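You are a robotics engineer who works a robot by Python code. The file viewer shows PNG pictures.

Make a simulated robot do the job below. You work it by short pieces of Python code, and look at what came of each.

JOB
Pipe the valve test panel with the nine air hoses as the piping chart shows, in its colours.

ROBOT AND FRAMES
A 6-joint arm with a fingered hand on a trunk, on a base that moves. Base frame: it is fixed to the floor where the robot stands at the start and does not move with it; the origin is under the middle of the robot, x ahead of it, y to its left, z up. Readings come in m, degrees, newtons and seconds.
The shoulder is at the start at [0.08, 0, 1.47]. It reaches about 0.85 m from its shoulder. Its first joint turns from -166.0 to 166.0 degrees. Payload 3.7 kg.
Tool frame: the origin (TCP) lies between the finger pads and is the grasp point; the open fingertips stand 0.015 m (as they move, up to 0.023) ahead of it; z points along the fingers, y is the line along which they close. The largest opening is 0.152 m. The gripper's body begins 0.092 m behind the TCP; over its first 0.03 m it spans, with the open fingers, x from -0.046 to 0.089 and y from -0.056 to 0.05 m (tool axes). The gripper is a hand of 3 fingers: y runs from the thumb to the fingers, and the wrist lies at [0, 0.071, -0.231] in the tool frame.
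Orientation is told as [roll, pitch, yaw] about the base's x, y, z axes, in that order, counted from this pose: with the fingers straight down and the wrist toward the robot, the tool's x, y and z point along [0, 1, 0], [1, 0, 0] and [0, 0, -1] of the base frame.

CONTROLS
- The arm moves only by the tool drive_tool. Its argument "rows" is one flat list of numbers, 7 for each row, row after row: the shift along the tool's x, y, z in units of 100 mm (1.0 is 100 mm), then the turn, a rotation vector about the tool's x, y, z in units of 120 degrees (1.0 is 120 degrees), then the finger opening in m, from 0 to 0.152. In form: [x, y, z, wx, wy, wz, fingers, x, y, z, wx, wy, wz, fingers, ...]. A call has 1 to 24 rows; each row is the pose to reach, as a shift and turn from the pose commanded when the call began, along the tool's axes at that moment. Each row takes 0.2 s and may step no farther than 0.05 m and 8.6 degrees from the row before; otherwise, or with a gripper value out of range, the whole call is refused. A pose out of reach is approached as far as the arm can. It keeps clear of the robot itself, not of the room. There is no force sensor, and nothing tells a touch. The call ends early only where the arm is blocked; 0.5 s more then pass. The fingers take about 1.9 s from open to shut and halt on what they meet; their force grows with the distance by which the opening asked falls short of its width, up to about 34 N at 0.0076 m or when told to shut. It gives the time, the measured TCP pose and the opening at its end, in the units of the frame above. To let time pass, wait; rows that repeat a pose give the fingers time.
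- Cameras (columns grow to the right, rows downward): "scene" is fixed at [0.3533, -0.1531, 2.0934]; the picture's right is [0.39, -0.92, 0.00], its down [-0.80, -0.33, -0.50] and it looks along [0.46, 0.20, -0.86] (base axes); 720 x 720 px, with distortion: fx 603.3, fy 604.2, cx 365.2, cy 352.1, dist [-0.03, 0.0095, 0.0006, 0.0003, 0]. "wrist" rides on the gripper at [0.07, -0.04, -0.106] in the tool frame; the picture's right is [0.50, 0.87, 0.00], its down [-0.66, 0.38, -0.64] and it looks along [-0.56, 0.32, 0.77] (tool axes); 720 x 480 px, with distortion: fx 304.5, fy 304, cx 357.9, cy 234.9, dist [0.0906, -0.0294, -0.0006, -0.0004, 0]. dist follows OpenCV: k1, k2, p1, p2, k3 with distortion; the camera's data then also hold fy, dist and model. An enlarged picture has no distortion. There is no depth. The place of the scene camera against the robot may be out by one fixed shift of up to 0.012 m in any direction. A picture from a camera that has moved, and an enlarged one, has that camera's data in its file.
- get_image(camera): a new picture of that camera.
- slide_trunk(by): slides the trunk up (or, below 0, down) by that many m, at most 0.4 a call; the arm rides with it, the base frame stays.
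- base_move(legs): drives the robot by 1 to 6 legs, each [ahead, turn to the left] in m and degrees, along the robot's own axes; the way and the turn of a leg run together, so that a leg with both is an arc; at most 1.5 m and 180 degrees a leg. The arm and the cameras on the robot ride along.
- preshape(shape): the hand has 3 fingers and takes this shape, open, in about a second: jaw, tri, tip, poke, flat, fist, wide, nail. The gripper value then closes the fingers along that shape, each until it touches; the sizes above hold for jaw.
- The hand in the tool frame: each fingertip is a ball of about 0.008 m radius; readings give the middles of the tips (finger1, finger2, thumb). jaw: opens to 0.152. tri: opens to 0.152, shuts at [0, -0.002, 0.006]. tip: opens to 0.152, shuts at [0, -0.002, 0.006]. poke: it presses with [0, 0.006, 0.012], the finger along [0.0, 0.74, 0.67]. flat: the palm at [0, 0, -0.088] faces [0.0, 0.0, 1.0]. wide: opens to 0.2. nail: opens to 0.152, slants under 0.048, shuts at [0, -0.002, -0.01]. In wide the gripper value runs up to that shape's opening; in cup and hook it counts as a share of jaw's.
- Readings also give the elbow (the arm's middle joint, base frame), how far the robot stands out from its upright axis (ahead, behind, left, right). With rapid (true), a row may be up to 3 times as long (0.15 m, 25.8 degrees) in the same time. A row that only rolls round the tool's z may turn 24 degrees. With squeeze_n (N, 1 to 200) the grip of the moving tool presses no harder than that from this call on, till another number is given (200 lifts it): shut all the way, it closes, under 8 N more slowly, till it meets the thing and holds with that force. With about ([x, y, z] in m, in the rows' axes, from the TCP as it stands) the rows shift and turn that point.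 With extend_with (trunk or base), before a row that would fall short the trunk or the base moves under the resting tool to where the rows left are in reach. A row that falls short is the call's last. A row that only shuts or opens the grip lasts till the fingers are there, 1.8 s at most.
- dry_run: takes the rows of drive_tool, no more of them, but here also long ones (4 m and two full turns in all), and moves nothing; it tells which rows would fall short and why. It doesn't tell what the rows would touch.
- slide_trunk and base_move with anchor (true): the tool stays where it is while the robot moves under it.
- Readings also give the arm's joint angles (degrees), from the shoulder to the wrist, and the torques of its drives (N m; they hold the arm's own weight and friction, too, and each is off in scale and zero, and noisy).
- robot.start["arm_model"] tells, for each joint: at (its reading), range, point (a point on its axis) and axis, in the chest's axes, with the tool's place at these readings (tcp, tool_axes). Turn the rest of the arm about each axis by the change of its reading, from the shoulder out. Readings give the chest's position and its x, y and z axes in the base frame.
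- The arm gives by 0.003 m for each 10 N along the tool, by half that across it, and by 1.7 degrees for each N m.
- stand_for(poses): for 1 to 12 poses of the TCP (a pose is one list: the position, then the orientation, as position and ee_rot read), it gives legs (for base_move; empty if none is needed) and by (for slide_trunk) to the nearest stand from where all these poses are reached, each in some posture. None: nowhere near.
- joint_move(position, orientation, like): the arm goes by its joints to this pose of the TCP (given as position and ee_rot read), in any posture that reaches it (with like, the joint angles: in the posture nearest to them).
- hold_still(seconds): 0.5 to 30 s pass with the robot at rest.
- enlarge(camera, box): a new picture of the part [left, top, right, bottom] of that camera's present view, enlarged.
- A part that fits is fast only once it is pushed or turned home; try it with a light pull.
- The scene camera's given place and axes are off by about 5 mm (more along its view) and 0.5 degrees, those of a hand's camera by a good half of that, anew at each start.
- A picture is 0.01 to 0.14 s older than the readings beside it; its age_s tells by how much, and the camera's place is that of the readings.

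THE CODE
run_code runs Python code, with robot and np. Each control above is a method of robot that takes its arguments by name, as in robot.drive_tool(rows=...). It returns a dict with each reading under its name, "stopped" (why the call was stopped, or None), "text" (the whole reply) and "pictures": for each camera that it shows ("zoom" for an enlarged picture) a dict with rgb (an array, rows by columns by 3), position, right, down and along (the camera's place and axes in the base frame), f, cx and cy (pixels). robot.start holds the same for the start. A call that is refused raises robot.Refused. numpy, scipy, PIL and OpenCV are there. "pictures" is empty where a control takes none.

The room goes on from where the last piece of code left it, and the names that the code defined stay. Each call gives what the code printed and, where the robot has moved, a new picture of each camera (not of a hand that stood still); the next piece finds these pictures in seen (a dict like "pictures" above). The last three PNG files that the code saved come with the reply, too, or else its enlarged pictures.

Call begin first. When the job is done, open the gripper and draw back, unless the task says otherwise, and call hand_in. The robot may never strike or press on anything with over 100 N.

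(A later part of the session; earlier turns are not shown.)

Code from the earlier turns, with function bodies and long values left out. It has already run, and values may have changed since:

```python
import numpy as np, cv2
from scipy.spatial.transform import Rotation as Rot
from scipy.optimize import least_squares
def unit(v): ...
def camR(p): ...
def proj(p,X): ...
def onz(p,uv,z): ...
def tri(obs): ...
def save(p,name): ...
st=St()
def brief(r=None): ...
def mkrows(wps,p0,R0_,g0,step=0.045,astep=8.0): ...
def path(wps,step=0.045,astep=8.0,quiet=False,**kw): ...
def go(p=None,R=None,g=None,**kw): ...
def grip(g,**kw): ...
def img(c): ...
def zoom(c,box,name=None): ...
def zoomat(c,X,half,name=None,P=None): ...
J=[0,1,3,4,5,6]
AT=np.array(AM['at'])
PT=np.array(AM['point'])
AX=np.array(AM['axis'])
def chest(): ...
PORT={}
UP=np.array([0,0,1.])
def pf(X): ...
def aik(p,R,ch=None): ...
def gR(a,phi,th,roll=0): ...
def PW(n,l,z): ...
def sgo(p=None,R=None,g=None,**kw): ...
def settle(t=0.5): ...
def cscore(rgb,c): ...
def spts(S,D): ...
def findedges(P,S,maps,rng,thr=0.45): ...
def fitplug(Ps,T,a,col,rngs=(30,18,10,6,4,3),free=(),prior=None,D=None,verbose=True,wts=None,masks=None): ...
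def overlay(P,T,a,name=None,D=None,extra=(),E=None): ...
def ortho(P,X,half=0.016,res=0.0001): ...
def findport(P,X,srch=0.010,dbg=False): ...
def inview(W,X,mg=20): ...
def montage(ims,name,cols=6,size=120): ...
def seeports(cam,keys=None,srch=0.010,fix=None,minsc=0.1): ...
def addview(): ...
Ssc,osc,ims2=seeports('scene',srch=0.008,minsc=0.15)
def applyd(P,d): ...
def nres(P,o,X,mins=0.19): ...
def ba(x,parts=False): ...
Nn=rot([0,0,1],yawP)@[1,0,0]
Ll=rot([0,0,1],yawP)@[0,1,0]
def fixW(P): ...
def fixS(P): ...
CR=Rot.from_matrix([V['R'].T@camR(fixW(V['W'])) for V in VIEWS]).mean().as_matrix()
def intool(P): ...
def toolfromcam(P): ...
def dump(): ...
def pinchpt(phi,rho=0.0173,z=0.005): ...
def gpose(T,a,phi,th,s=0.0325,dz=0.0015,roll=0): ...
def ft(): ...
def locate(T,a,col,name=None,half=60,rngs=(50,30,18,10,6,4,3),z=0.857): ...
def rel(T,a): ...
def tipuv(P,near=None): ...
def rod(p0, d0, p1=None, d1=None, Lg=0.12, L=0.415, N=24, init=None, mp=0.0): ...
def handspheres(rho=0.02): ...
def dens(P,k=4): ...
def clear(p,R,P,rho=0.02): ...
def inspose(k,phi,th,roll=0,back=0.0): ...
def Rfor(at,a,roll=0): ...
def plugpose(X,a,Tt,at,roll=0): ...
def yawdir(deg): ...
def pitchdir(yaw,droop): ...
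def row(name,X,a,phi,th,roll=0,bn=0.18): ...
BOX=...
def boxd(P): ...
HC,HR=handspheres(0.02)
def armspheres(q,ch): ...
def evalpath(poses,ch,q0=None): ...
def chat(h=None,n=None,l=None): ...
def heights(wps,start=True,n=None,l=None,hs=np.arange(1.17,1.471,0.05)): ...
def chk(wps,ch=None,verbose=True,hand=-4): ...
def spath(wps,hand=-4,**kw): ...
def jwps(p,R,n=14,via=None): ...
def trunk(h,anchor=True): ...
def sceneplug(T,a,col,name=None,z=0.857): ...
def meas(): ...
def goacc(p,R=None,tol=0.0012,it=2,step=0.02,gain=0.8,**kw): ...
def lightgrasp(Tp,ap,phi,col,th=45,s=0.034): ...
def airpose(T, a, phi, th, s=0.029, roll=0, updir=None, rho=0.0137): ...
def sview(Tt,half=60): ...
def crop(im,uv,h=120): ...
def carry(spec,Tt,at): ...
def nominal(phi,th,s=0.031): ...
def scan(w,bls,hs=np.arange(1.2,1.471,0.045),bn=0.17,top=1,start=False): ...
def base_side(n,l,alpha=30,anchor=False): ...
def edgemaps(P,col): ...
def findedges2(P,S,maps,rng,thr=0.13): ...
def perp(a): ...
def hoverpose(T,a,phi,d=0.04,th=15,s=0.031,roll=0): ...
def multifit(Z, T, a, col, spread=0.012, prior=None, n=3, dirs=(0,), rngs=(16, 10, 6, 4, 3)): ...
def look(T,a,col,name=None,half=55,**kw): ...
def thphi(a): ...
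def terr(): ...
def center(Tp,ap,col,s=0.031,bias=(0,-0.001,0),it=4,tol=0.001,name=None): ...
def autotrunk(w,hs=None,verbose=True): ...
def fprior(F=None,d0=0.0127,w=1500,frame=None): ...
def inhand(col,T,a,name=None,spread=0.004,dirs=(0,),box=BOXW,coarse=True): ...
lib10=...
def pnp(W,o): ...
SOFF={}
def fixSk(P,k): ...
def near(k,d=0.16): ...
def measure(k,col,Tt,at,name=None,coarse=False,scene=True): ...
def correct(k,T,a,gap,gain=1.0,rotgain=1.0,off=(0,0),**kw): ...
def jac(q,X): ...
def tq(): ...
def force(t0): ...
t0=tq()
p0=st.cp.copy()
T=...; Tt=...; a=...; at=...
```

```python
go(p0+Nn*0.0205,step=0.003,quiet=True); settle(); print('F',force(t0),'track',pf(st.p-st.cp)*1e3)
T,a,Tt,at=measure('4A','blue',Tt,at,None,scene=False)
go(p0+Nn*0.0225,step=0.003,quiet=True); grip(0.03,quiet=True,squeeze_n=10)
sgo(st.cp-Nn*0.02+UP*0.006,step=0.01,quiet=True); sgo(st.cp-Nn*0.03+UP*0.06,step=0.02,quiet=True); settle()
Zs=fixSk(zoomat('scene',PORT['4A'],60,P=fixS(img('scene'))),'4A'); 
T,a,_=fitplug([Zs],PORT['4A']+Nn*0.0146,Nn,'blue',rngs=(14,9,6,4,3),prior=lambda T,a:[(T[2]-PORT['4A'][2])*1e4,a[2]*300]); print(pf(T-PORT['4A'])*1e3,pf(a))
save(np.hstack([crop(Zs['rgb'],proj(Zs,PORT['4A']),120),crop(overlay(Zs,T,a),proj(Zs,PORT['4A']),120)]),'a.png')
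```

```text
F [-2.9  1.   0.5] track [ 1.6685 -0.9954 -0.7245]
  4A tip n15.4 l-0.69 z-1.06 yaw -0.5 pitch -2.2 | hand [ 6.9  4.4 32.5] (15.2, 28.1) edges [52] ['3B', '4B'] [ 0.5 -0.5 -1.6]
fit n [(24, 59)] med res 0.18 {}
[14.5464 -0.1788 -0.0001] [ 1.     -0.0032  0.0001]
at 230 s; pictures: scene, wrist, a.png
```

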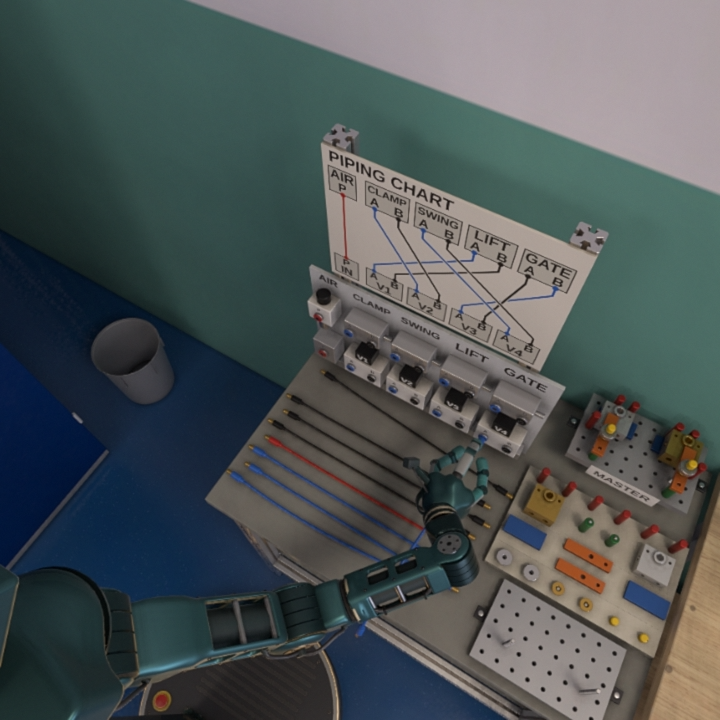

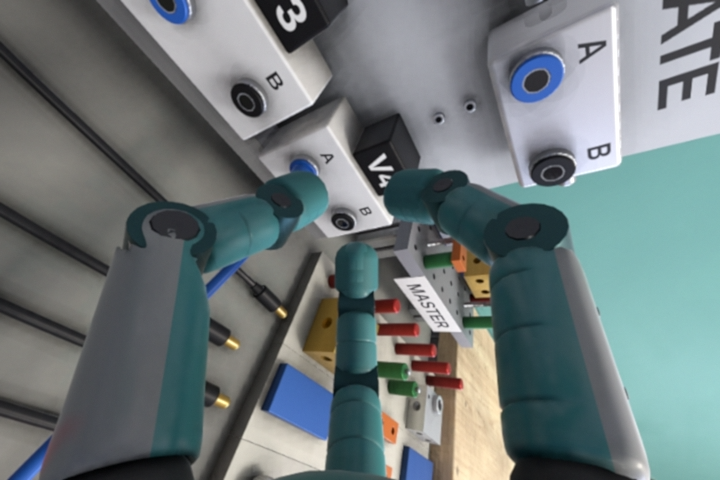

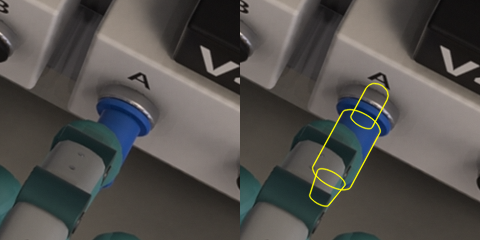

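```python
sgo(PW(0.72,0.1,1.05),gR(yawdir(20),30,25),0.04,quiet=True); trunk(1.468)
sgo(PW(0.6,0.22,1.0),gR(yawdir(55),30,25),quiet=True); settle()
Zs=fixS(zoom('scene',[300,560,440,700],'a.png'))
```

```text
chk {'m': np.float64(-1.7), 'jump': np.float64(5.0), 'hand': 70, 'arm': 179, 'q': array([  36.,   16.,    0.,  108.,   61., -117.,   18.]), 'q5': np.float64(91.6)}
Traceback (most recent call last):
  File "code64", line 2, in <module>
    sgo(PW(0.72,0.1,1.05),gR(yawdir(20),30,25),0.04,quiet=True); trunk(1.468)
    ~~~^^^^^^^^^^^^^^^^^^^^^^^^^^^^^^^^^^^^^^^^^^^^^^^^^^^^^^^^
RuntimeError: path not feasible
at 230 s; pictures: none, as the robot has not moved
```

```python
def mv(w,hand=-4,**kw):
    if not chk(w,verbose=False,hand=hand) or evalpath(mkrows(w,st.cp,st.cR,0,0.02,4),chest(),st.q)['m']<5:
        b=autotrunk(w)
        if b is None or b[0]<0: raise RuntimeError('no trunk height')
        trunk(b[1])
    return spath(w,hand=hand,quiet=True,**kw)
mv([(PW(0.72,0.08,1.03),gR(yawdir(15),30,25),0.04)]); trunk(1.468)
mv([(PW(0.6,0.22,0.98),gR(yawdir(50),30,25),None)]); settle()
Zs=fixS(zoom('scene',[300,560,440,700],'a.png'))
```

```text
trunk 1.470 {'m': 13.3, 'jump': 10.9, 'hand': 62.0, 'arm': 229.0, 'q': [37.0, 11.0, 0.0, 91.0, 53.0, -102.0, 0.0], 'q5': 76.2}
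chk {'m': np.float64(-3.6), 'jump': np.float64(2.8), 'hand': 109, 'arm': 210, 'q': array([  31.,    1.,    0.,   92.,   48., -119.,  -26.]), 'q5': np.float64(103.9)}
trunk 1.471 {'m': -3.6, 'jump': 3.8, 'hand': 109.0, 'arm': 210.0, 'q': [31.0, 1.0, 0.0, 92.0, 48.0, -119.0, -26.0], 'q5': 101.6}
Traceback (most recent call last):
  File "code65", line 9, in <module>
    mv([(PW(0.6,0.22,0.98),gR(yawdir(50),30,25),None)]); settle()
    ~~^^^^^^^^^^^^^^^^^^^^^^^^^^^^^^^^^^^^^^^^^^^^^^^^^
  File "code65", line 5, in mv
    if b is None or b[0]<0: raise RuntimeError('no trunk height')
                            ^^^^^^^^^^^^^^^^^^^^^^^^^^^^^^^^^^^^^
RuntimeError: no trunk height
at 234 s; pictures: scene, wrist
```

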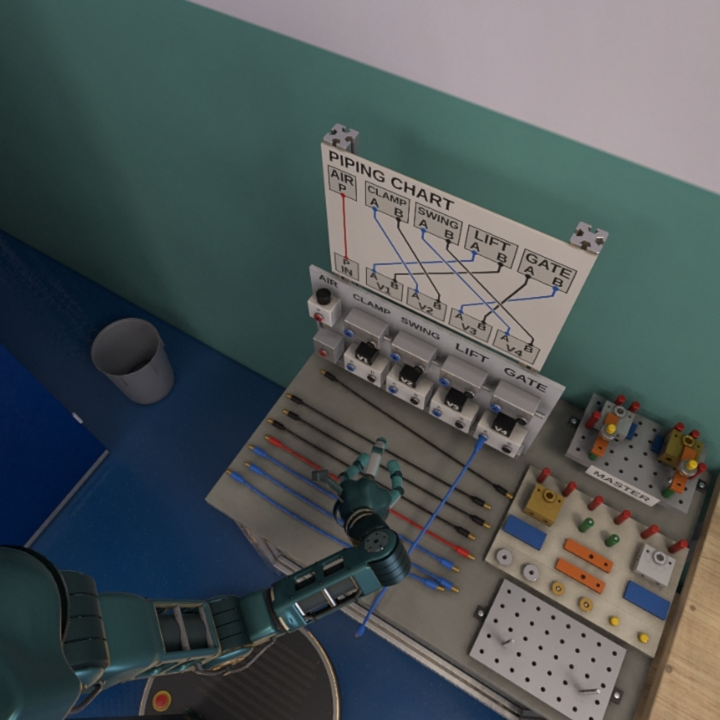

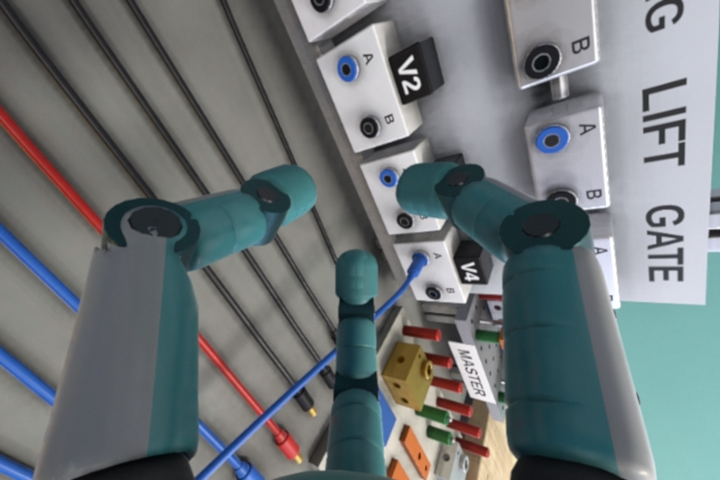

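```python
Zs=fixS(zoom('scene',[305,575,425,695])); save(crop(Zs['rgb'],(330,330),150),'a.png')
print(pf(onz(fixS(seen['scene']),(375,606),0.853)),pf(onz(fixS(seen['scene']),(360,632),0.81)))
Tg=PW(0.455,-0.035,0.795); ag=pitchdir(175,48)
for bl in (-0.1,0,0.08,0.18):
    p,R=airpose(Tg,ag,30,35); ph,Rh=hoverpose(Tg,ag,30,0.05,25)
    scan([(ph,Rh,None),(p,R,None)],[bl],bn=0.177)
```

```text
[ 0.5161 -0.0303  0.853 ] [ 0.4658 -0.0267  0.81  ]
  bl -0.1 score 12 1.47 {'m': 11.9, 'jump': 6.1, 'hand': -2.0, 'arm': 182.0, 'q': [-28.0, -7.0, 0.0, 89.0, -36.0, -91.0, -85.0], 'q5': 90.9}
  bl 0 score 25 1.47 {'m': 24.9, 'jump': 6.9, 'hand': -2.0, 'arm': 186.0, 'q': [-5.0, -12.0, 0.0, 93.0, -37.0, -77.0, -104.0], 'q5': 76.5}
  bl 0.08 score 36 1.47 {'m': 36.1, 'jump': 7.4, 'hand': -2.0, 'arm': 185.0, 'q': [16.0, -11.0, 0.0, 92.0, -34.0, -64.0, -121.0], 'q5': 64.5}
  bl 0.18 score 22 1.47 {'m': 22.1, 'jump': 7.5, 'hand': -2.0, 'arm': 181.0, 'q': [37.0, -4.0, 0.0, 85.0, -27.0, -54.0, -143.0], 'q5': 53.9}
at 234 s; pictures: a.png
```

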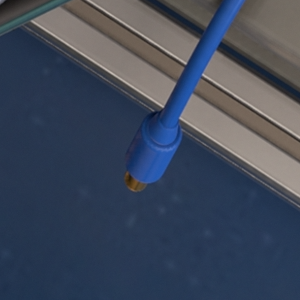

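```python
def jmv(p,R,g=None,n=16,zmin=None,via=None):
    w=jwps(p,R,n,via); w[0]=(w[0][0],w[0][1],g)
    e=evalpath(mkrows(w,st.cp,st.cR,0,0.02,4),chest(),st.q); print('jmv',{k:(float(v) if k!='q' else v.tolist()) for k,v in e.items()},'z',np.round([x[0][2] for x in w[::3]],2),'n',np.round([pf(x[0])[0] for x in w[::3]],2))
    return w,e
ph,Rh=hoverpose(Tg,ag,30,0.055,28)
w,e=jmv(ph+UP*0.07,Rh,0.04)
if e['hand']>30 and e['m']>3:
    path(w,quiet=True); sgo(ph,Rh,quiet=True); settle()
    Tp,ap=look(Tg,ag,'blue','a.png',spread=0.025,dirs=(-10,0,10),half=70)
```

```text
jmv {'m': 13.8, 'jump': 3.4, 'hand': 51.0, 'arm': 239.0, 'q': [39.0, -6.0, 0.0, 111.0, -24.0, -80.0, -158.0], 'q5': 79.9} z [1.03 1.01 0.99 0.95 0.92 0.93] n [0.72 0.7  0.66 0.6  0.52 0.44]
fit n [(56, 141)] med res 0.96 {}
plug [ 0.4544 -0.0245  0.8146] yaw 177.8 droop 33.1
at 244 s; pictures: scene, wrist, a.png
```

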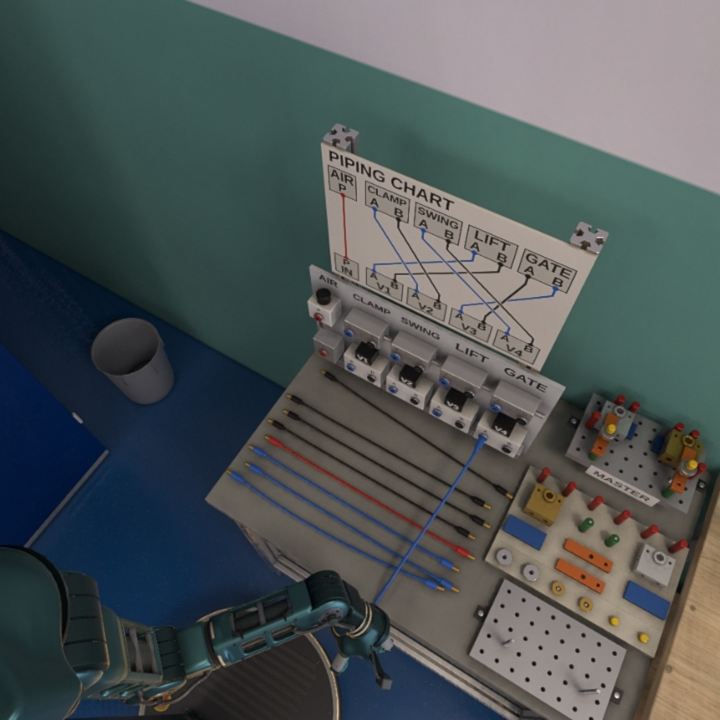

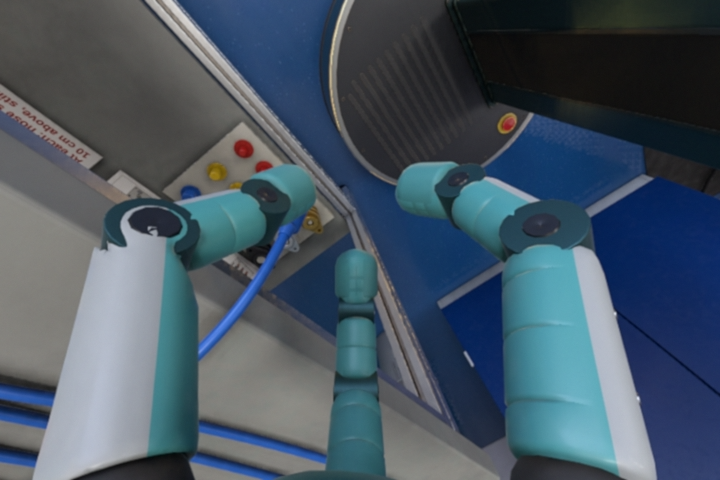

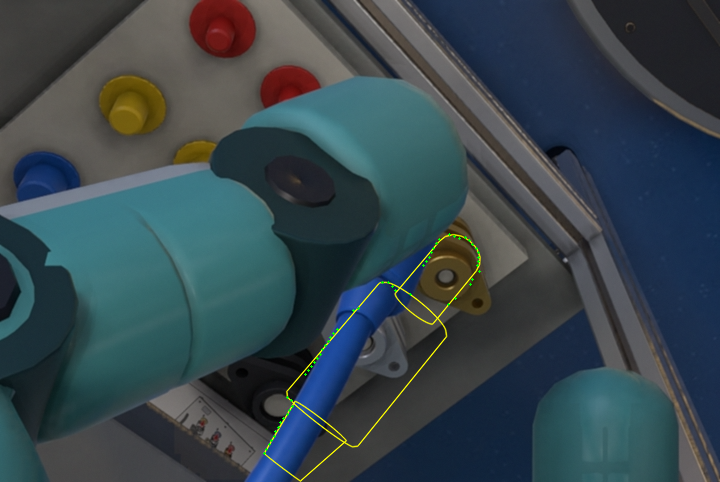

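```python
def viewpose(T,a,phi,th=30,d=0.04,s=0.028):
    p,R=airpose(T,a,phi,th,s); return p-R@CR[:,2]*d+perp(a)*0.008,R
C,e=tri([(st.Z,(358,330)),(Zs,(344,297))]); print(pf(C),e)
ag=pitchdir(176,48); Tg=C+ag*0.047
pv,Rv=viewpose(Tg,ag,30); sgo(pv,Rv,0.045,quiet=True); settle()
Tp,ap=look(Tg,ag,'blue','a.png',spread=0.012,dirs=(-10,0,10))
```

```text
[ 0.479  -0.0243  0.8154] [0.0004 0.0004]
fit n [(119, 119)] med res 0.46 {}
plug [ 0.4629 -0.0215  0.7683] yaw 172.3 droop 65.8
at 245 s; pictures: scene, wrist, a.png
```

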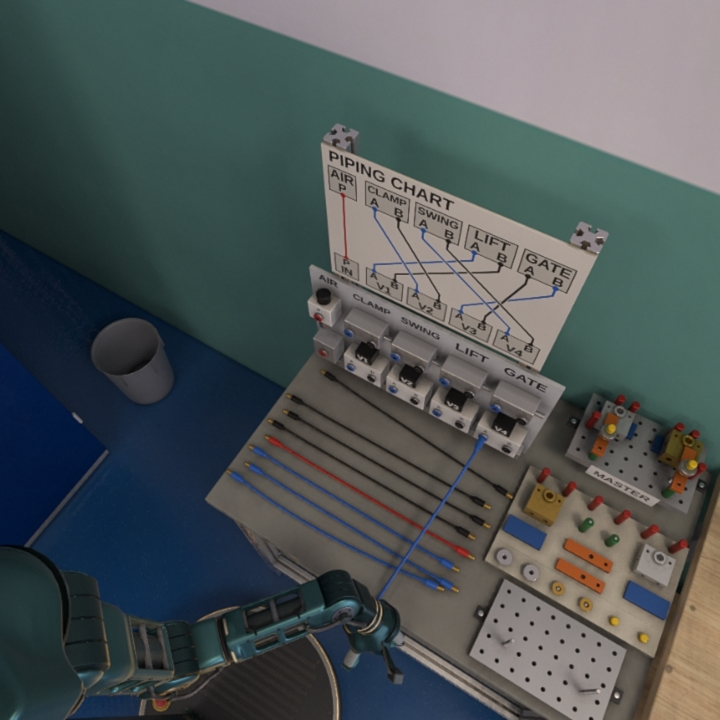

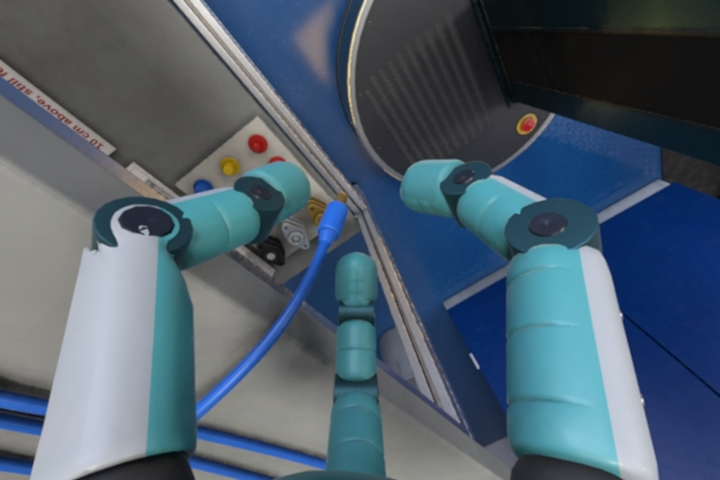

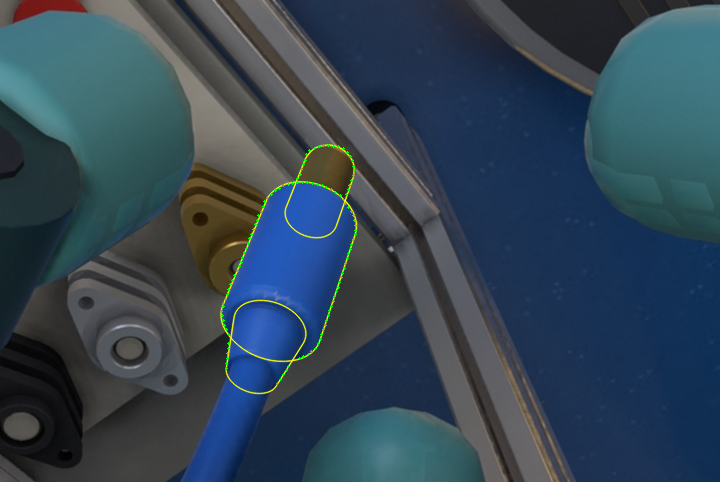

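```python
BOX[0]=((0.512,-0.62,0.70),(1.10,0.379,0.850))
def airgrasp(Tp,ap,col,th=35,phi=30,s=0.031,w0=0.03,close=True,roll=0):
    p,R=airpose(Tp,ap,phi,th,s=s,roll=roll)
    w=[(p+perp(ap)*0.022,R,w0+0.004),(p+perp(ap)*0.008,R,w0),(p+perp(ap)*0.001,R,None)]
    mv(w,hand=2,step=0.008,astep=3); settle()
    Tt,at=center(Tp,ap,col,s=s,name='a.png'); rel(Tt,at)
    e=(Tt-at*s)-np.array([0,-0.001,0.0055])
    if np.linalg.norm(e)>0.002 or not close: print('not closing'); return Tt,at
    grip(0.0,squeeze_n=10,quiet=True); settle(1.0); print(ft())
    return inhand(col,*nominal(phi,th-9,s-0.002),'b.png')
Tt,at=airgrasp(Tp,ap,'blue')
```

```text
fit n [(129, 144)] med res 0.36 {}
  centre err [0.0325 0.0984 1.8997] (35.3, 28.8) track [ 0.4089 -0.0566 -0.5667]
fit n [(124, 145)] med res 0.37 {}
  centre err [ 0.5337 -0.0318 -0.2221] (35.4, 28.8) track [ 0.6871 -0.9175 -0.9683]
s 16.5 up 18.4 left -1.2 d 18.5 | s 37.1 up -10.4 left -20.3 d 22.8 | s 36.6 up -9.6 left 18.5 d 20.9
('rho', array([14.2, 13.3, 11.6]), 'z', array([5.4, 5. , 5.8]), 'w', 0.0111, 'h', array([-58.2, -53.9, -55.1]))
fit n [(70, 131)] med res 0.49 {}
  T_t [ 9.1408  5.7378 31.6187] (21.8, 29.9)
s 23.1 up 12.9 left 0.1 d 12.9 | s 31.2 up -6.3 left -11.2 d 12.8 | s 29.9 up -5.3 left 10.8 d 12.0
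at 251 s; pictures: scene, wrist, a.png, b.png
```

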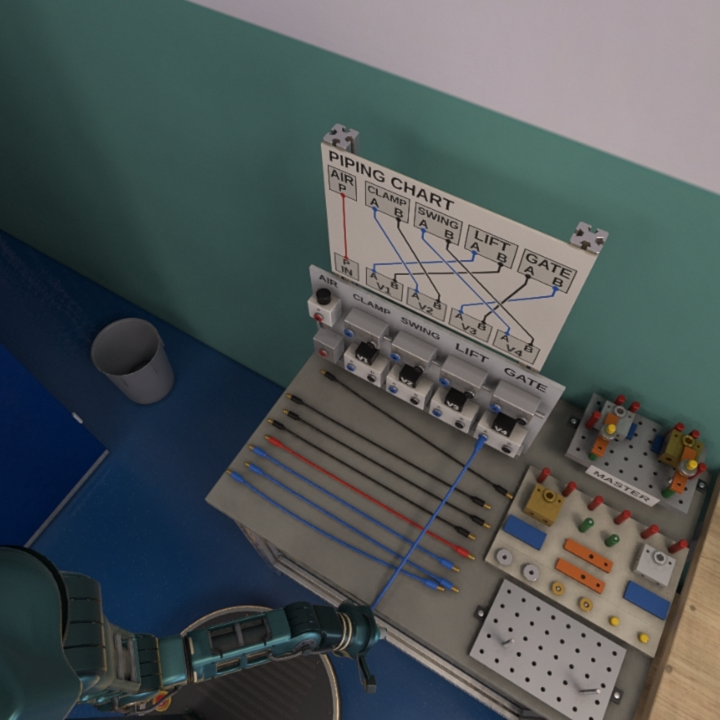

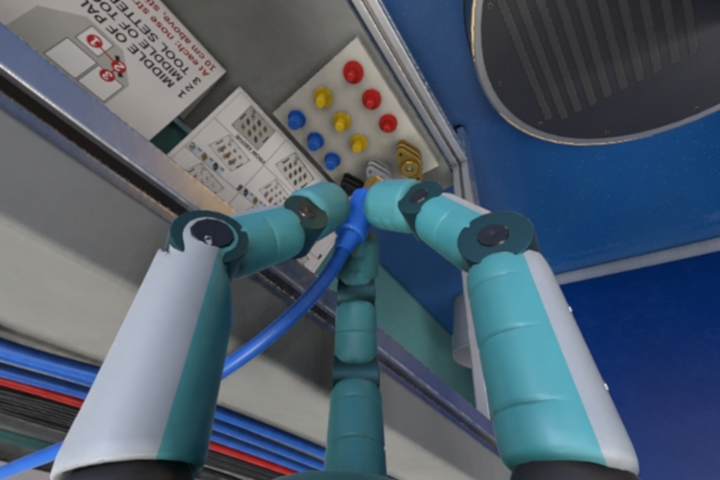

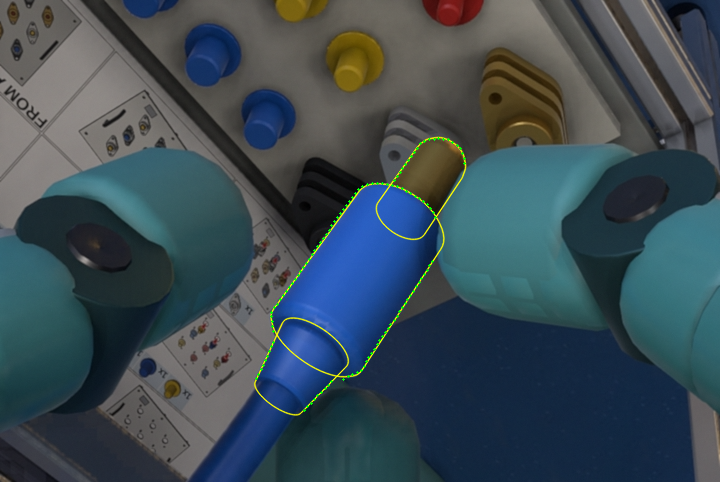

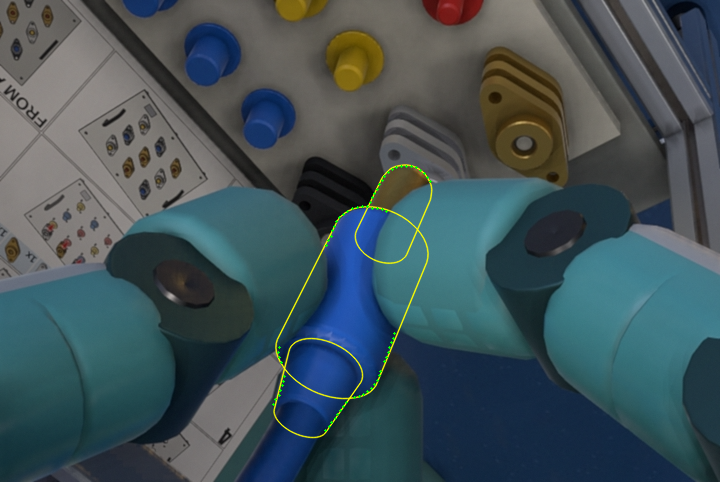

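```python
def wp(X,yaw,droop,roll,Tt,at): return plugpose(X,pitchdir(yaw,droop),Tt,at,roll)+(None,)
def arcplan(lo,hi,Tt,at,roll=0,side=1,wide=0.0):
    l0=pf(PORT[lo])[1]; l1=pf(PORT[hi])[1]; T=pf(st.cp+st.cR@Tt); b=pf(st.cR@at); y0=np.degrees(np.arctan2(b[1],b[0]))%360
    return [wp(PW(T[0]-0.018,T[1],0.84),y0,25,0,Tt,at),wp(PW(0.455,l0+0.09,0.92),158,0,0,Tt,at),wp(PW(0.53,l0+0.22,0.96),115,-5,0,Tt,at),
            wp(PW(0.65,l0+0.28,1.0),65,-8,roll*0.3,Tt,at),wp(PW(0.76,0.5*(l0+0.28+l1),1.07),20,-4,roll*0.7,Tt,at),wp(PORT[hi]-Nn*0.04,0,0,roll,Tt,at)]
w=arcplan('4A','SA',Tt,at)
for i in range(len(w)): print(i,[(np.round(q).tolist(),round(m)) for q,m in aik(w[i][0],w[i][1])[:1]])
print(evalpath(mkrows(w,st.cp,st.cR,0,0.02,4),chest(),st.q))
```

```text
0 [([26.0, 23.0, 0.0, 47.0, -39.0, -81.0, -140.0], 32)]
1 []
2 []
3 [([33.0, 21.0, 0.0, 59.0, 45.0, -123.0, -51.0], -8)]
4 [([27.0, 6.0, 0.0, 100.0, 58.0, -96.0, 4.0], 19)]
5 [([16.0, 13.0, 0.0, 97.0, 45.0, -79.0, 27.0], 36)]
None
at 251 s; pictures: none, as the robot has not moved
```

```python
lib11 = r'''
HS=np.r_[np.arange(1.17,1.465,0.02),1.468]
def pscore(p,R,ch):
    s=aik(p,R,ch)
    if not s: return -99,None
    q,mg=s[0]
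    C,r=armspheres(q,ch) if ch[0][2]<1.36 else (None,None)
    ca=(boxd(pf(C))-r).min()*500 if C is not None else 99
    return min(mg,(q[3]-8)*0.8,abs(q[5])-8,ca),q
def trunkplan(poses,h0=None,base=None):
    h0=st.r['chest position'][2] if h0 is None else h0; hs=np.r_[h0,HS]
    chs=[chat(h,*(base or ())) for h in hs]
    Sc=np.array([[pscore(p,R,ch)[0] for ch in chs] for p,R,g in poses]); cap=min(Sc.max(1).min(),18)
    if cap<1.5: return None,cap
    thr=max(1.5,cap*0.6); segs=[]; i=0; cur=0
    while True:
        run=[next((j for j in range(i,len(poses)) if Sc[j,k]<thr),len(poses)) for k in range(len(hs))]
        far=max(run)
        if far<=i+1 and far<len(poses):
            thr-=1
            if thr<1: return None,cap
            continue
        ks=[k for k in range(len(hs)) if run[k]==far]
        k=max(ks,key=lambda k:min(Sc[i:far,k].min(),28)+(6 if k==cur else 0)-abs(hs[k]-hs[cur])*10); segs.append((i,far,hs[k],Sc[i:far,k].min())); cur=k
        if far==len(poses): return segs,cap
        i=far-1
def mv(w,hand=-4,step=0.02,astep=5,dry=False,**kw):
    poses=[(st.cp,st.cR,st.g)]+mkrows(w,st.cp,st.cR,st.g,step,astep)
    cl=min((boxd(pf(p+HC@R.T))-HR).min() for p,R,g in poses[1:])*1e3
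    segs,cap=trunkplan(poses)
    if dry or segs is None or len(segs)>1 or cl<hand: print('mv: clear %.0f cap %.1f'%(cl,cap),[(a,b,round(float(h),3),round(float(m))) for a,b,h,m in segs or []])
    if dry: return
    if segs is None or cl<hand: raise RuntimeError('no route')
    for a,b,h,m in segs:
        trunk(h); spath(poses[a+1:b],hand=hand,step=0.05,astep=8.5,quiet=True,**kw)
        if not st.ok: raise RuntimeError('move stopped')
def tune(specs,free,Tt,at,base=None,iters=150,seed=0):
    """specs: rows [n,l,z,yaw,droop,roll]; free: same shape, allowed +- range"""
    rng=np.random.default_rng(seed); S0=np.array(specs,float); Fr=np.array(free,float); chs=[chat(h,*(base or ())) for h in (1.25,1.32,1.38,1.43,1.468)]
    def mk(S): return [wp(PW(*s[:3]),s[3],s[4],s[5],Tt,at) for s in S]
    def sc(S):
        w=mk(S); poses=mkrows(w,w[0][0],w[0][1],0,0.08,22)
        m=[max(pscore(p,R,ch)[0] for ch in chs) for p,R,g in poses]
        m=np.minimum(m,20); cl=min((boxd(pf(p+HC@R.T))-HR).min() for p,R,g in poses[1:-1])
        return m.min()+0.2*m.mean()-1.5*(((S-S0)/(Fr+1e-9))**2).sum()/len(S)-max(0,0.025-cl)*1000
    S=S0.copy(); b=sc(S)
    for it in range(iters):
        if b>21.5: break
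        S2=np.clip(S+Fr*rng.normal(size=S.shape)*0.4*(rng.random(S.shape)<0.25),S0-Fr,S0+Fr); c=sc(S2)
        if c>b: S,b=S2,c
    print('tuned %.1f'%b); print(S.round(2)); return mk(S)
'''
open('lib11.py','w').write(lib11); exec(lib11)
def arcplan(lo,hi,Tt,at,roll=0,base=None):
    l0=pf(PORT[lo])[1]; l1=pf(PORT[hi])[1]; T=pf(st.cp+st.cR@Tt); b=pf(st.cR@at); y0=np.degrees(np.arctan2(b[1],b[0]))%360
    S=[[T[0]-0.02,T[1],0.84,y0,35,0],[0.455,l0+0.09,0.92,158,10,0],[0.53,l0+0.22,0.95,115,0,0],[0.65,l0+0.28,0.99,65,-5,roll*0.3],[0.76,0.5*(l0+0.28+l1),1.07,20,-4,roll*0.7],[0.8477,l1,1.086,0,0,roll]]
    F=[[0,0,0,0,10,0],[.015,.03,.02,10,15,25],[.025,.03,.03,15,20,35],[.03,.03,.04,15,20,35],[.02,.03,.03,10,12,25],[0]*6]
    return tune(S,F,Tt,at,base)
import time; t_=time.time(); w=arcplan('4A','SA',Tt,at); print(time.time()-t_); mv(w,dry=True)
```

```text
tuned 11.1
[[  0.45  -0.02   0.84 172.44  43.13   0.  ]
 [  0.45   0.01   0.92 163.04  12.06  -3.6 ]
 [  0.52   0.15   0.94 113.05  -4.18 -35.  ]
 [  0.63   0.25   0.95  80.   -18.87 -35.  ]
 [  0.77   0.21   1.05  10.45 -16.   -19.65]
 [  0.85   0.15   1.09   0.     0.     0.  ]]
4.998038053512573
mv: clear 1 cap 12.0 [(0, 56, 1.471, 12)]
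at 251 s; pictures: none, as the robot has not moved
```

```python
mv(w[:3],hand=0); print(ft()); a1=crop(img('scene')['rgb'],(380,520),190)
mv(w[3:5],hand=0); print(ft()); a2=crop(img('scene')['rgb'],(380,480),190); save(np.hstack([a1,a2]),'a.png')
Tt,at=inhand('blue',Tt,at)
mv([wp(PORT['SA']-Nn*0.03,0,0,0,Tt,at)]); settle()
T,a,Tt,at=measure('SA','blue',Tt,at,'b.png',coarse=True)
```

```text
('rho', array([12.8, 13.3, 11.6]), 'z', array([6.3, 5. , 5.8]), 'w', 0.011, 'h', array([95. , 86.8, 75.3]))
('rho', array([12.5, 13.3, 11.6]), 'z', array([4.9, 5. , 5.8]), 'w', 0.0109, 'h', array([203.3, 188.9, 183.3]))
fit n [(65, 129)] med res 0.47 {}
  T_t [ 4.9871  6.4533 36.4223] (19.3, 24.7)
s 28.1 up 12.8 left 8.8 d 15.5 | s 34.6 up -0.5 left -8.0 d 8.0 | s 32.7 up -6.7 left 13.0 d 14.6
fit n [(75, 150)] med res 0.29 {}
  SA tip n-34.5 l2.80 z2.66 yaw -2.9 pitch -3.4 | hand [ 6.3  5.2 32.1] (16.2, 35.6) edges [75, 25] ['CB', 'SA', '1B'] [-0.3  0.9 -0.2]
at 265 s; pictures: scene, wrist, a.png, b.png
```

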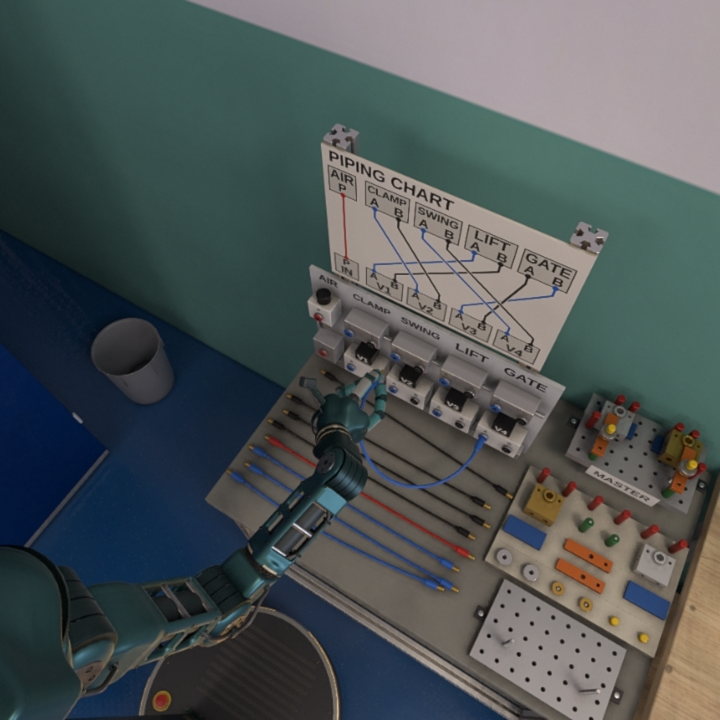

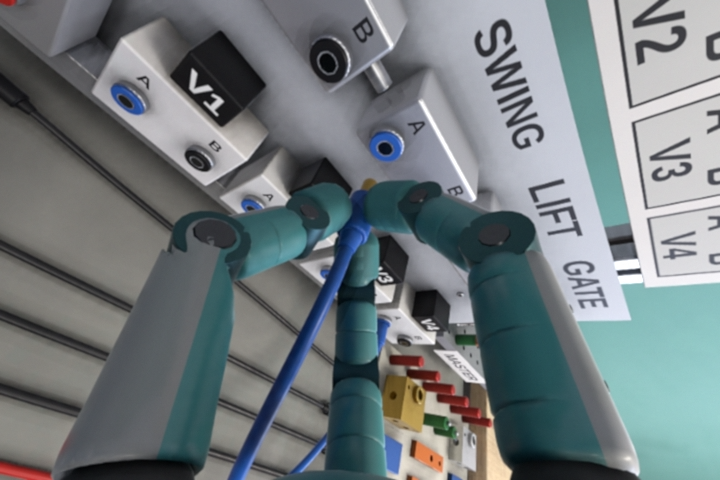

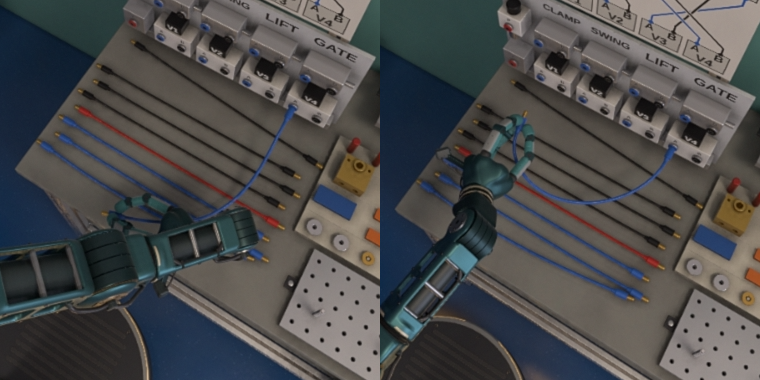

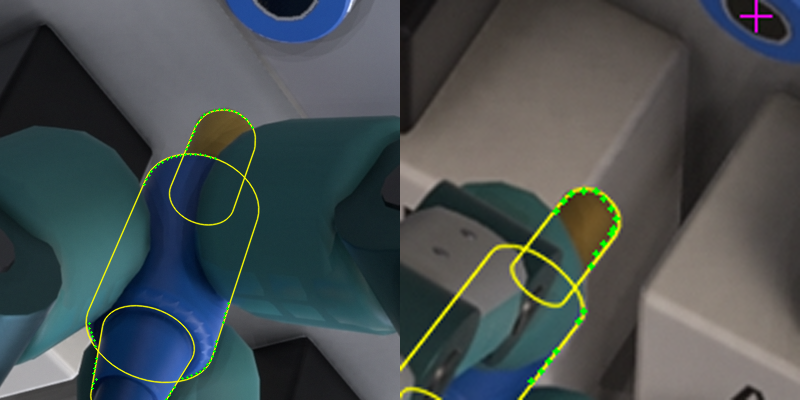

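```python
lib12 = r'''
def align(k,col,Tt,at,name='a.png',scene=True):
    T,a,Tt,at=measure(k,col,Tt,at,None,coarse=True,scene=scene)
    for i,gap in enumerate([0.012,0.006,0.006,0.006,0.006]):
        if np.linalg.norm(pf(T-PORT[k])[1:])>0.012 or a@Nn<0.95: overlay(st.fitdat[0][0],T,a,name); raise RuntimeError('odd measurement')
        correct(k,T,a,gap,step=0.01,rotgain=1.0 if i<2 else 0.5); settle()
        T,a,Tt,at=measure(k,col,Tt,at,name if i>0 else None,scene=scene)
        e=pf(T-PORT[k])*1e3
        if i>0 and np.hypot(e[1],e[2])<0.7 and a@Nn>np.cos(np.radians(2.5)): break
    st.gap=-e[0]*1e-3; st.aligned=np.hypot(e[1],e[2])<1.0
    return Tt,at
def depth(k,col,Tt,at):
    W,o,ims=seeports('wrist',[j for j in near(k) if j!=k],srch=0.005,fix=fixW); d,ks=pnp(fixW(W),o)
    Z=applyd(fixW(zoom('wrist',(280,135,450,255))),d); p,R=toolfromcam(Z); T=p+R@Tt
    def pr(T,a): e=pf(T-PORT[k]); b=pf(a); return [e[1]*6e3,e[2]*6e3,b[1]*100,b[2]*100]
    T,a,_=fitplug([Z],T,R@at,col,rngs=(14,9,6,4),prior=pr,verbose=False); st.Z=(Z,T,a)
    return (T-PORT[k])@Nn*1e3
def insert(k,col,Tt,at,name='b.png'):
    assert st.aligned
    t0=tq(); p0=st.cp+Nn*st.gap; ok=False; pm0=st.p+Nn*st.gap
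    def step(d,**kw):
        go(p0+Nn*d,step=0.003,quiet=True,**kw); settle(); F=force(t0); D=depth(k,col,Tt,at)
        print('  cmd %.1f arm %.1f depth %.1f F'%(d*1e3,(st.p-pm0)@Nn*1e3,D),F,'w',st.w); return F,D
    F,D=step(0.006)
    if F[0]>6 or D<2: go(p0-Nn*0.006,quiet=True); print('did not enter'); overlay(*st.Z,name); return False
    F,D=step(0.012,squeeze_n=25)
    for d in (0.018,0.0205,0.023,0.025,0.027,0.029):
        F,D=step(d)
        if (D>14.0 and F[0]>10) or F[0]>22: break
    Dm=D; back=d-(F[0]+4.0)/1900
    F,D=step(back)
    if F[0]>-2: F,D=step(back-0.002); back-=0.002
    im=overlay(*st.Z,E=st.fitdat[0][2]); save(crop(im,proj(st.Z[0],PORT[k]),150),name)
    ok=D>13.3 and F[0]<-1.5
    go(p0+Nn*(back+0.002),quiet=True); print('seated' if ok else 'NOT SURE'); return ok
def release(k,w=0.027,up=0.05,back=0.035):
    grip(w,quiet=True,squeeze_n=10); u=unit(-st.cR[:,2]-Nn*(-st.cR[:,2]@Nn)); e=unit(st.cR@np.array([0.866,0.5,0])); e=unit(e-Nn*(e@Nn))
    sgo(st.cp-Nn*0.012+e*0.006,step=0.008,quiet=True); sgo(st.cp-Nn*back+e*up,step=0.015,quiet=True); settle()
def verify(k,col):
    Zs=fixSk(zoomat('scene',PORT[k],60,P=fixS(img('scene'))),k)
    T,a,_=fitplug([Zs],PORT[k]+Nn*0.0146,Nn,col,rngs=(12,9,6,4,3),prior=lambda T,a:[(T[2]-PORT[k][2])*1e4,a[2]*300],verbose=False)
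    print('  verify',k,(pf(T-PORT[k])*1e3).round(1),len(st.fitdat[0][1])); return crop(Zs['rgb'],proj(Zs,PORT[k]-Nn*0.01),90)
'''
open('lib12.py','w').write(lib12); exec(lib12)
Tt,at=align('SA','blue',Tt,at)
if st.aligned and insert('SA','blue',Tt,at): release('SA'); save(verify('SA','blue'),'c.png')
```

```text
fit n [(75, 150)] med res 0.31 {}
  SA tip n-34.4 l2.77 z2.66 yaw -3.0 pitch -3.4 | hand [ 6.3  5.3 32.1] (16.2, 35.7) edges [75, 25] ['CB', 'SA', '1B'] [-0.3  0.9 -0.2]
  SA tip n-12.5 l-1.20 z-0.37 yaw -0.3 pitch -0.5 | hand [ 6.   5.2 31.9] (15.6, 36.9) edges [72, 21] ['CB', 'SA', 'LA', '1B', '2B'] [ 0.1 -1.1 -1.3]
  SA tip n-5.4 l-0.33 z0.14 yaw 0.0 pitch 0.5 | hand [ 6.2  5.4 31.9] (16.3, 36.1) edges [73, 22] ['CB', 'SA', 'LA', '1B', '2B'] [ 0.1  0.2 -1.7]
  cmd 6.0 arm 5.4 depth 4.4 F [ 3.3  0.4 -0.6] w 0.0113
  cmd 12.0 arm 10.3 depth 9.1 F [ 4.4 -0.  -1. ] w 0.0112
  cmd 18.0 arm 11.6 depth 10.6 F [11.3  0.5 -1.7] w 0.0111
  cmd 20.5 arm 15.1 depth 14.2 F [ 9.6  0.6 -1.1] w 0.0111
  cmd 23.0 arm 16.5 depth 11.4 F [12.3  1.  -1.1] w 0.0112
  cmd 25.0 arm 16.7 depth 11.8 F [16.8  1.3 -1.6] w 0.0112
  cmd 27.0 arm 18.1 depth 11.1 F [18.9  0.1 -2.2] w 0.012
  cmd 29.0 arm 18.2 depth 12.2 F [20.5  0.5 -1.8] w 0.0118
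  cmd 16.1 arm 17.3 depth 11.6 F [ 2.3 -1.9 -1.6] w 0.0115
  cmd 14.1 arm 17.1 depth 15.3 F [-1.2 -1.4 -0.8] w 0.0114
NOT SURE
at 281 s; pictures: scene, wrist, a.png, b.png
```

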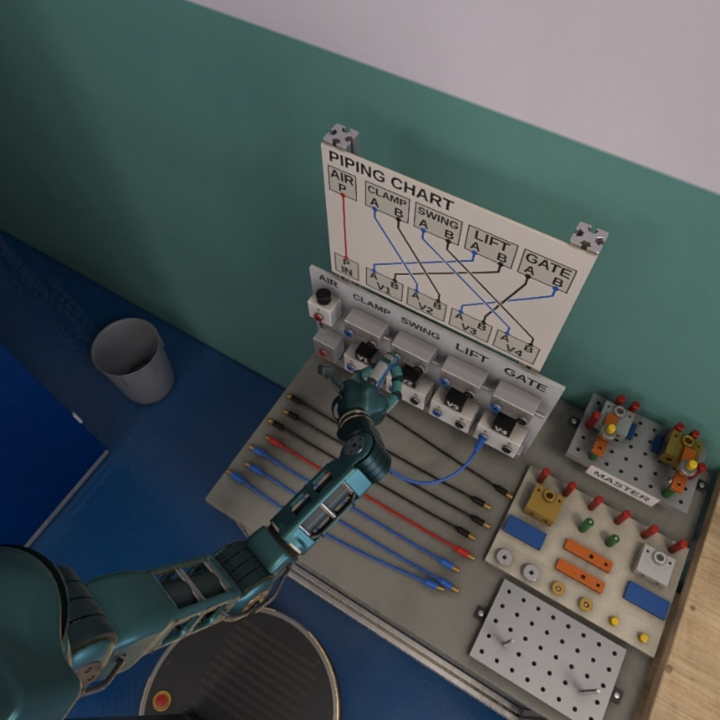

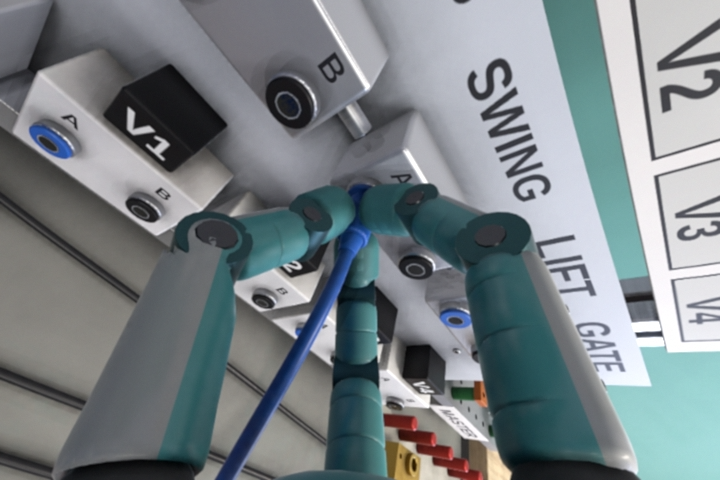

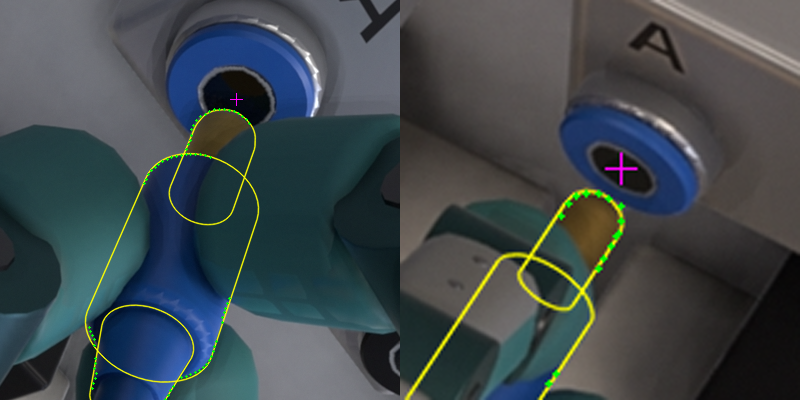

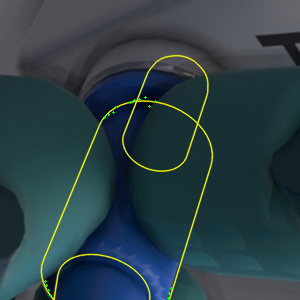

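```python
pa=st.p.copy(); t1=tq(); go(st.cp-Nn*0.0045,step=0.003,quiet=True); settle(); print('moved',pf(st.p-pa)*1e3,'dF',force(t1))
go(st.cp+Nn*0.003,quiet=True); release('SA'); save(np.hstack([verify('SA','blue'),verify('4A','blue')]),'a.png')
lib12=lib12[:lib12.index('def insert')]+r'''def insert(k,col,Tt,at):
    assert st.aligned
    t0=tq(); p0=st.cp+Nn*st.gap; pm0=meas()[0]+Nn*st.gap; log=[]
    def step(d,**kw):
        go(p0+Nn*d,step=0.003,quiet=True,**kw); settle(); F=force(t0); A=(meas()[0]-pm0)@Nn*1e3
        log.append('%.1f:%.1f/%.0fN'%(d*1e3,A,F[0])); return F,A
    F,A=step(0.007)
    if F[0]>6 or A<4: go(p0-Nn*0.006,quiet=True); print('did not enter',log); return False
    F,A=step(0.012,squeeze_n=25)
    if A<7.5: go(p0-Nn*0.006,quiet=True,squeeze_n=10); print('stuck early',log); return False
    for d in (0.018,0.0205,0.023,0.025,0.027,0.029):
        F,A=step(d)
        if (A>14.3 and F[0]>12.5) or F[0]>21: break
    Am=A; back=A*1e-3-0.0035
    F,A=step(back)
    if F[0]>-2.5: back-=0.002; F,A=step(back)
    ok=A>13.2 and F[0]<-1.5 and Am-A<3
    go(p0+Nn*(back+0.0025),quiet=True); print('  cmd:arm/force',' '.join(log),'SEATED' if ok else 'NOT SURE'); return ok
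'''+lib12[lib12.index('def release'):]
open('lib12.py','w').write(lib12); exec(lib12)
```

```text
moved [-1.5132 -0.013   0.2   ] dF [-6.   0.1 -0. ]
  verify SA [14.4 -0.  -0. ] 40
  verify 4A [16.3 -0.2 -0. ] 46
at 287 s; pictures: scene, wrist, a.png
```

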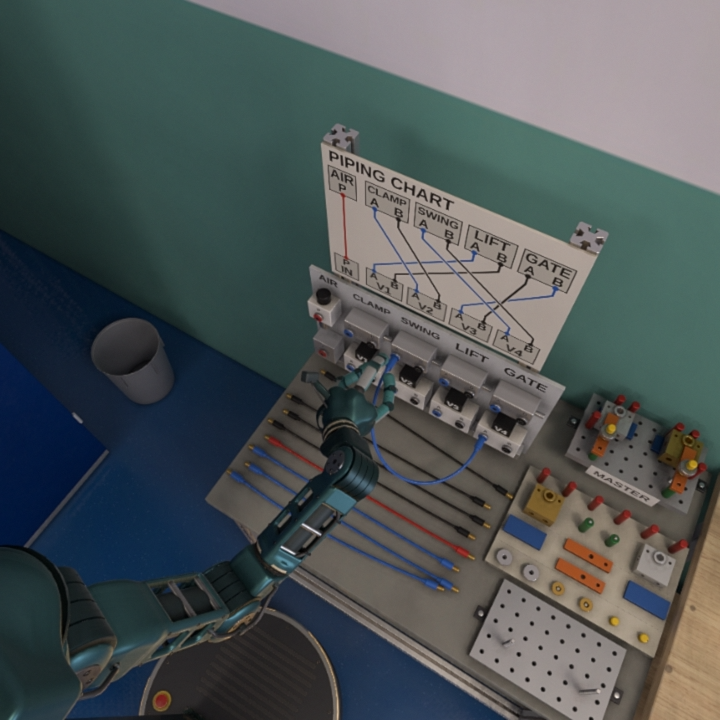

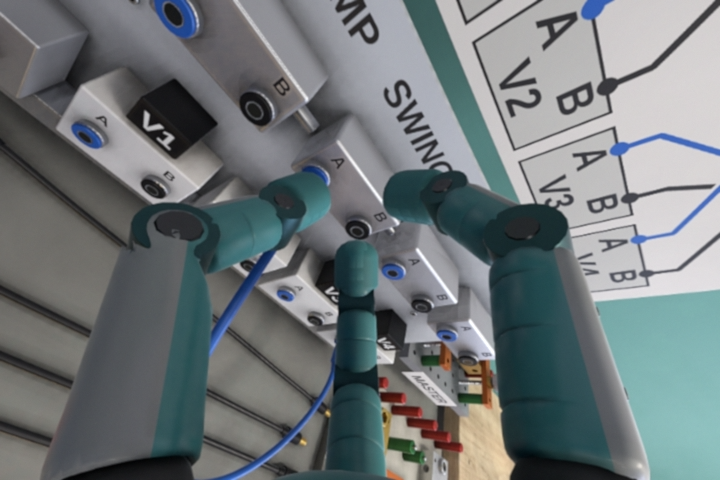

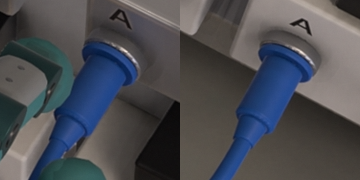

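```python
DONE={'4A','SA'}
Tn,an=nominal(30,18,0.029)
mv([(PW(0.72,0.2,1.12),gR(yawdir(10),30,15),0.03)])
Tp,ap=sceneplug(PW(0.583,0.369,0.857),Ll,'blue')
p,R=gpose(Tp,ap,270,45,s=0.034,dz=0.0045)
w,e=jmv(p+UP*0.08,R,0.028)
```

```text
fit n [(58, 58)] med res 0.38 {}
scene plug [0.5863 0.3763 0.857 ] [ 0.0537  0.9986 -0.0002]
jmv {'m': 19.5, 'jump': 2.0, 'hand': 80.0, 'arm': 172.0, 'q': [11.0, 5.0, 0.0, 77.0, 84.0, -95.0, 82.0], 'q5': 86.2} z [1.1  1.05 1.01 0.98 0.96 0.95] n [0.72 0.71 0.69 0.66 0.62 0.58]
at 289 s; pictures: scene, wrist, 801_zoom.png
```

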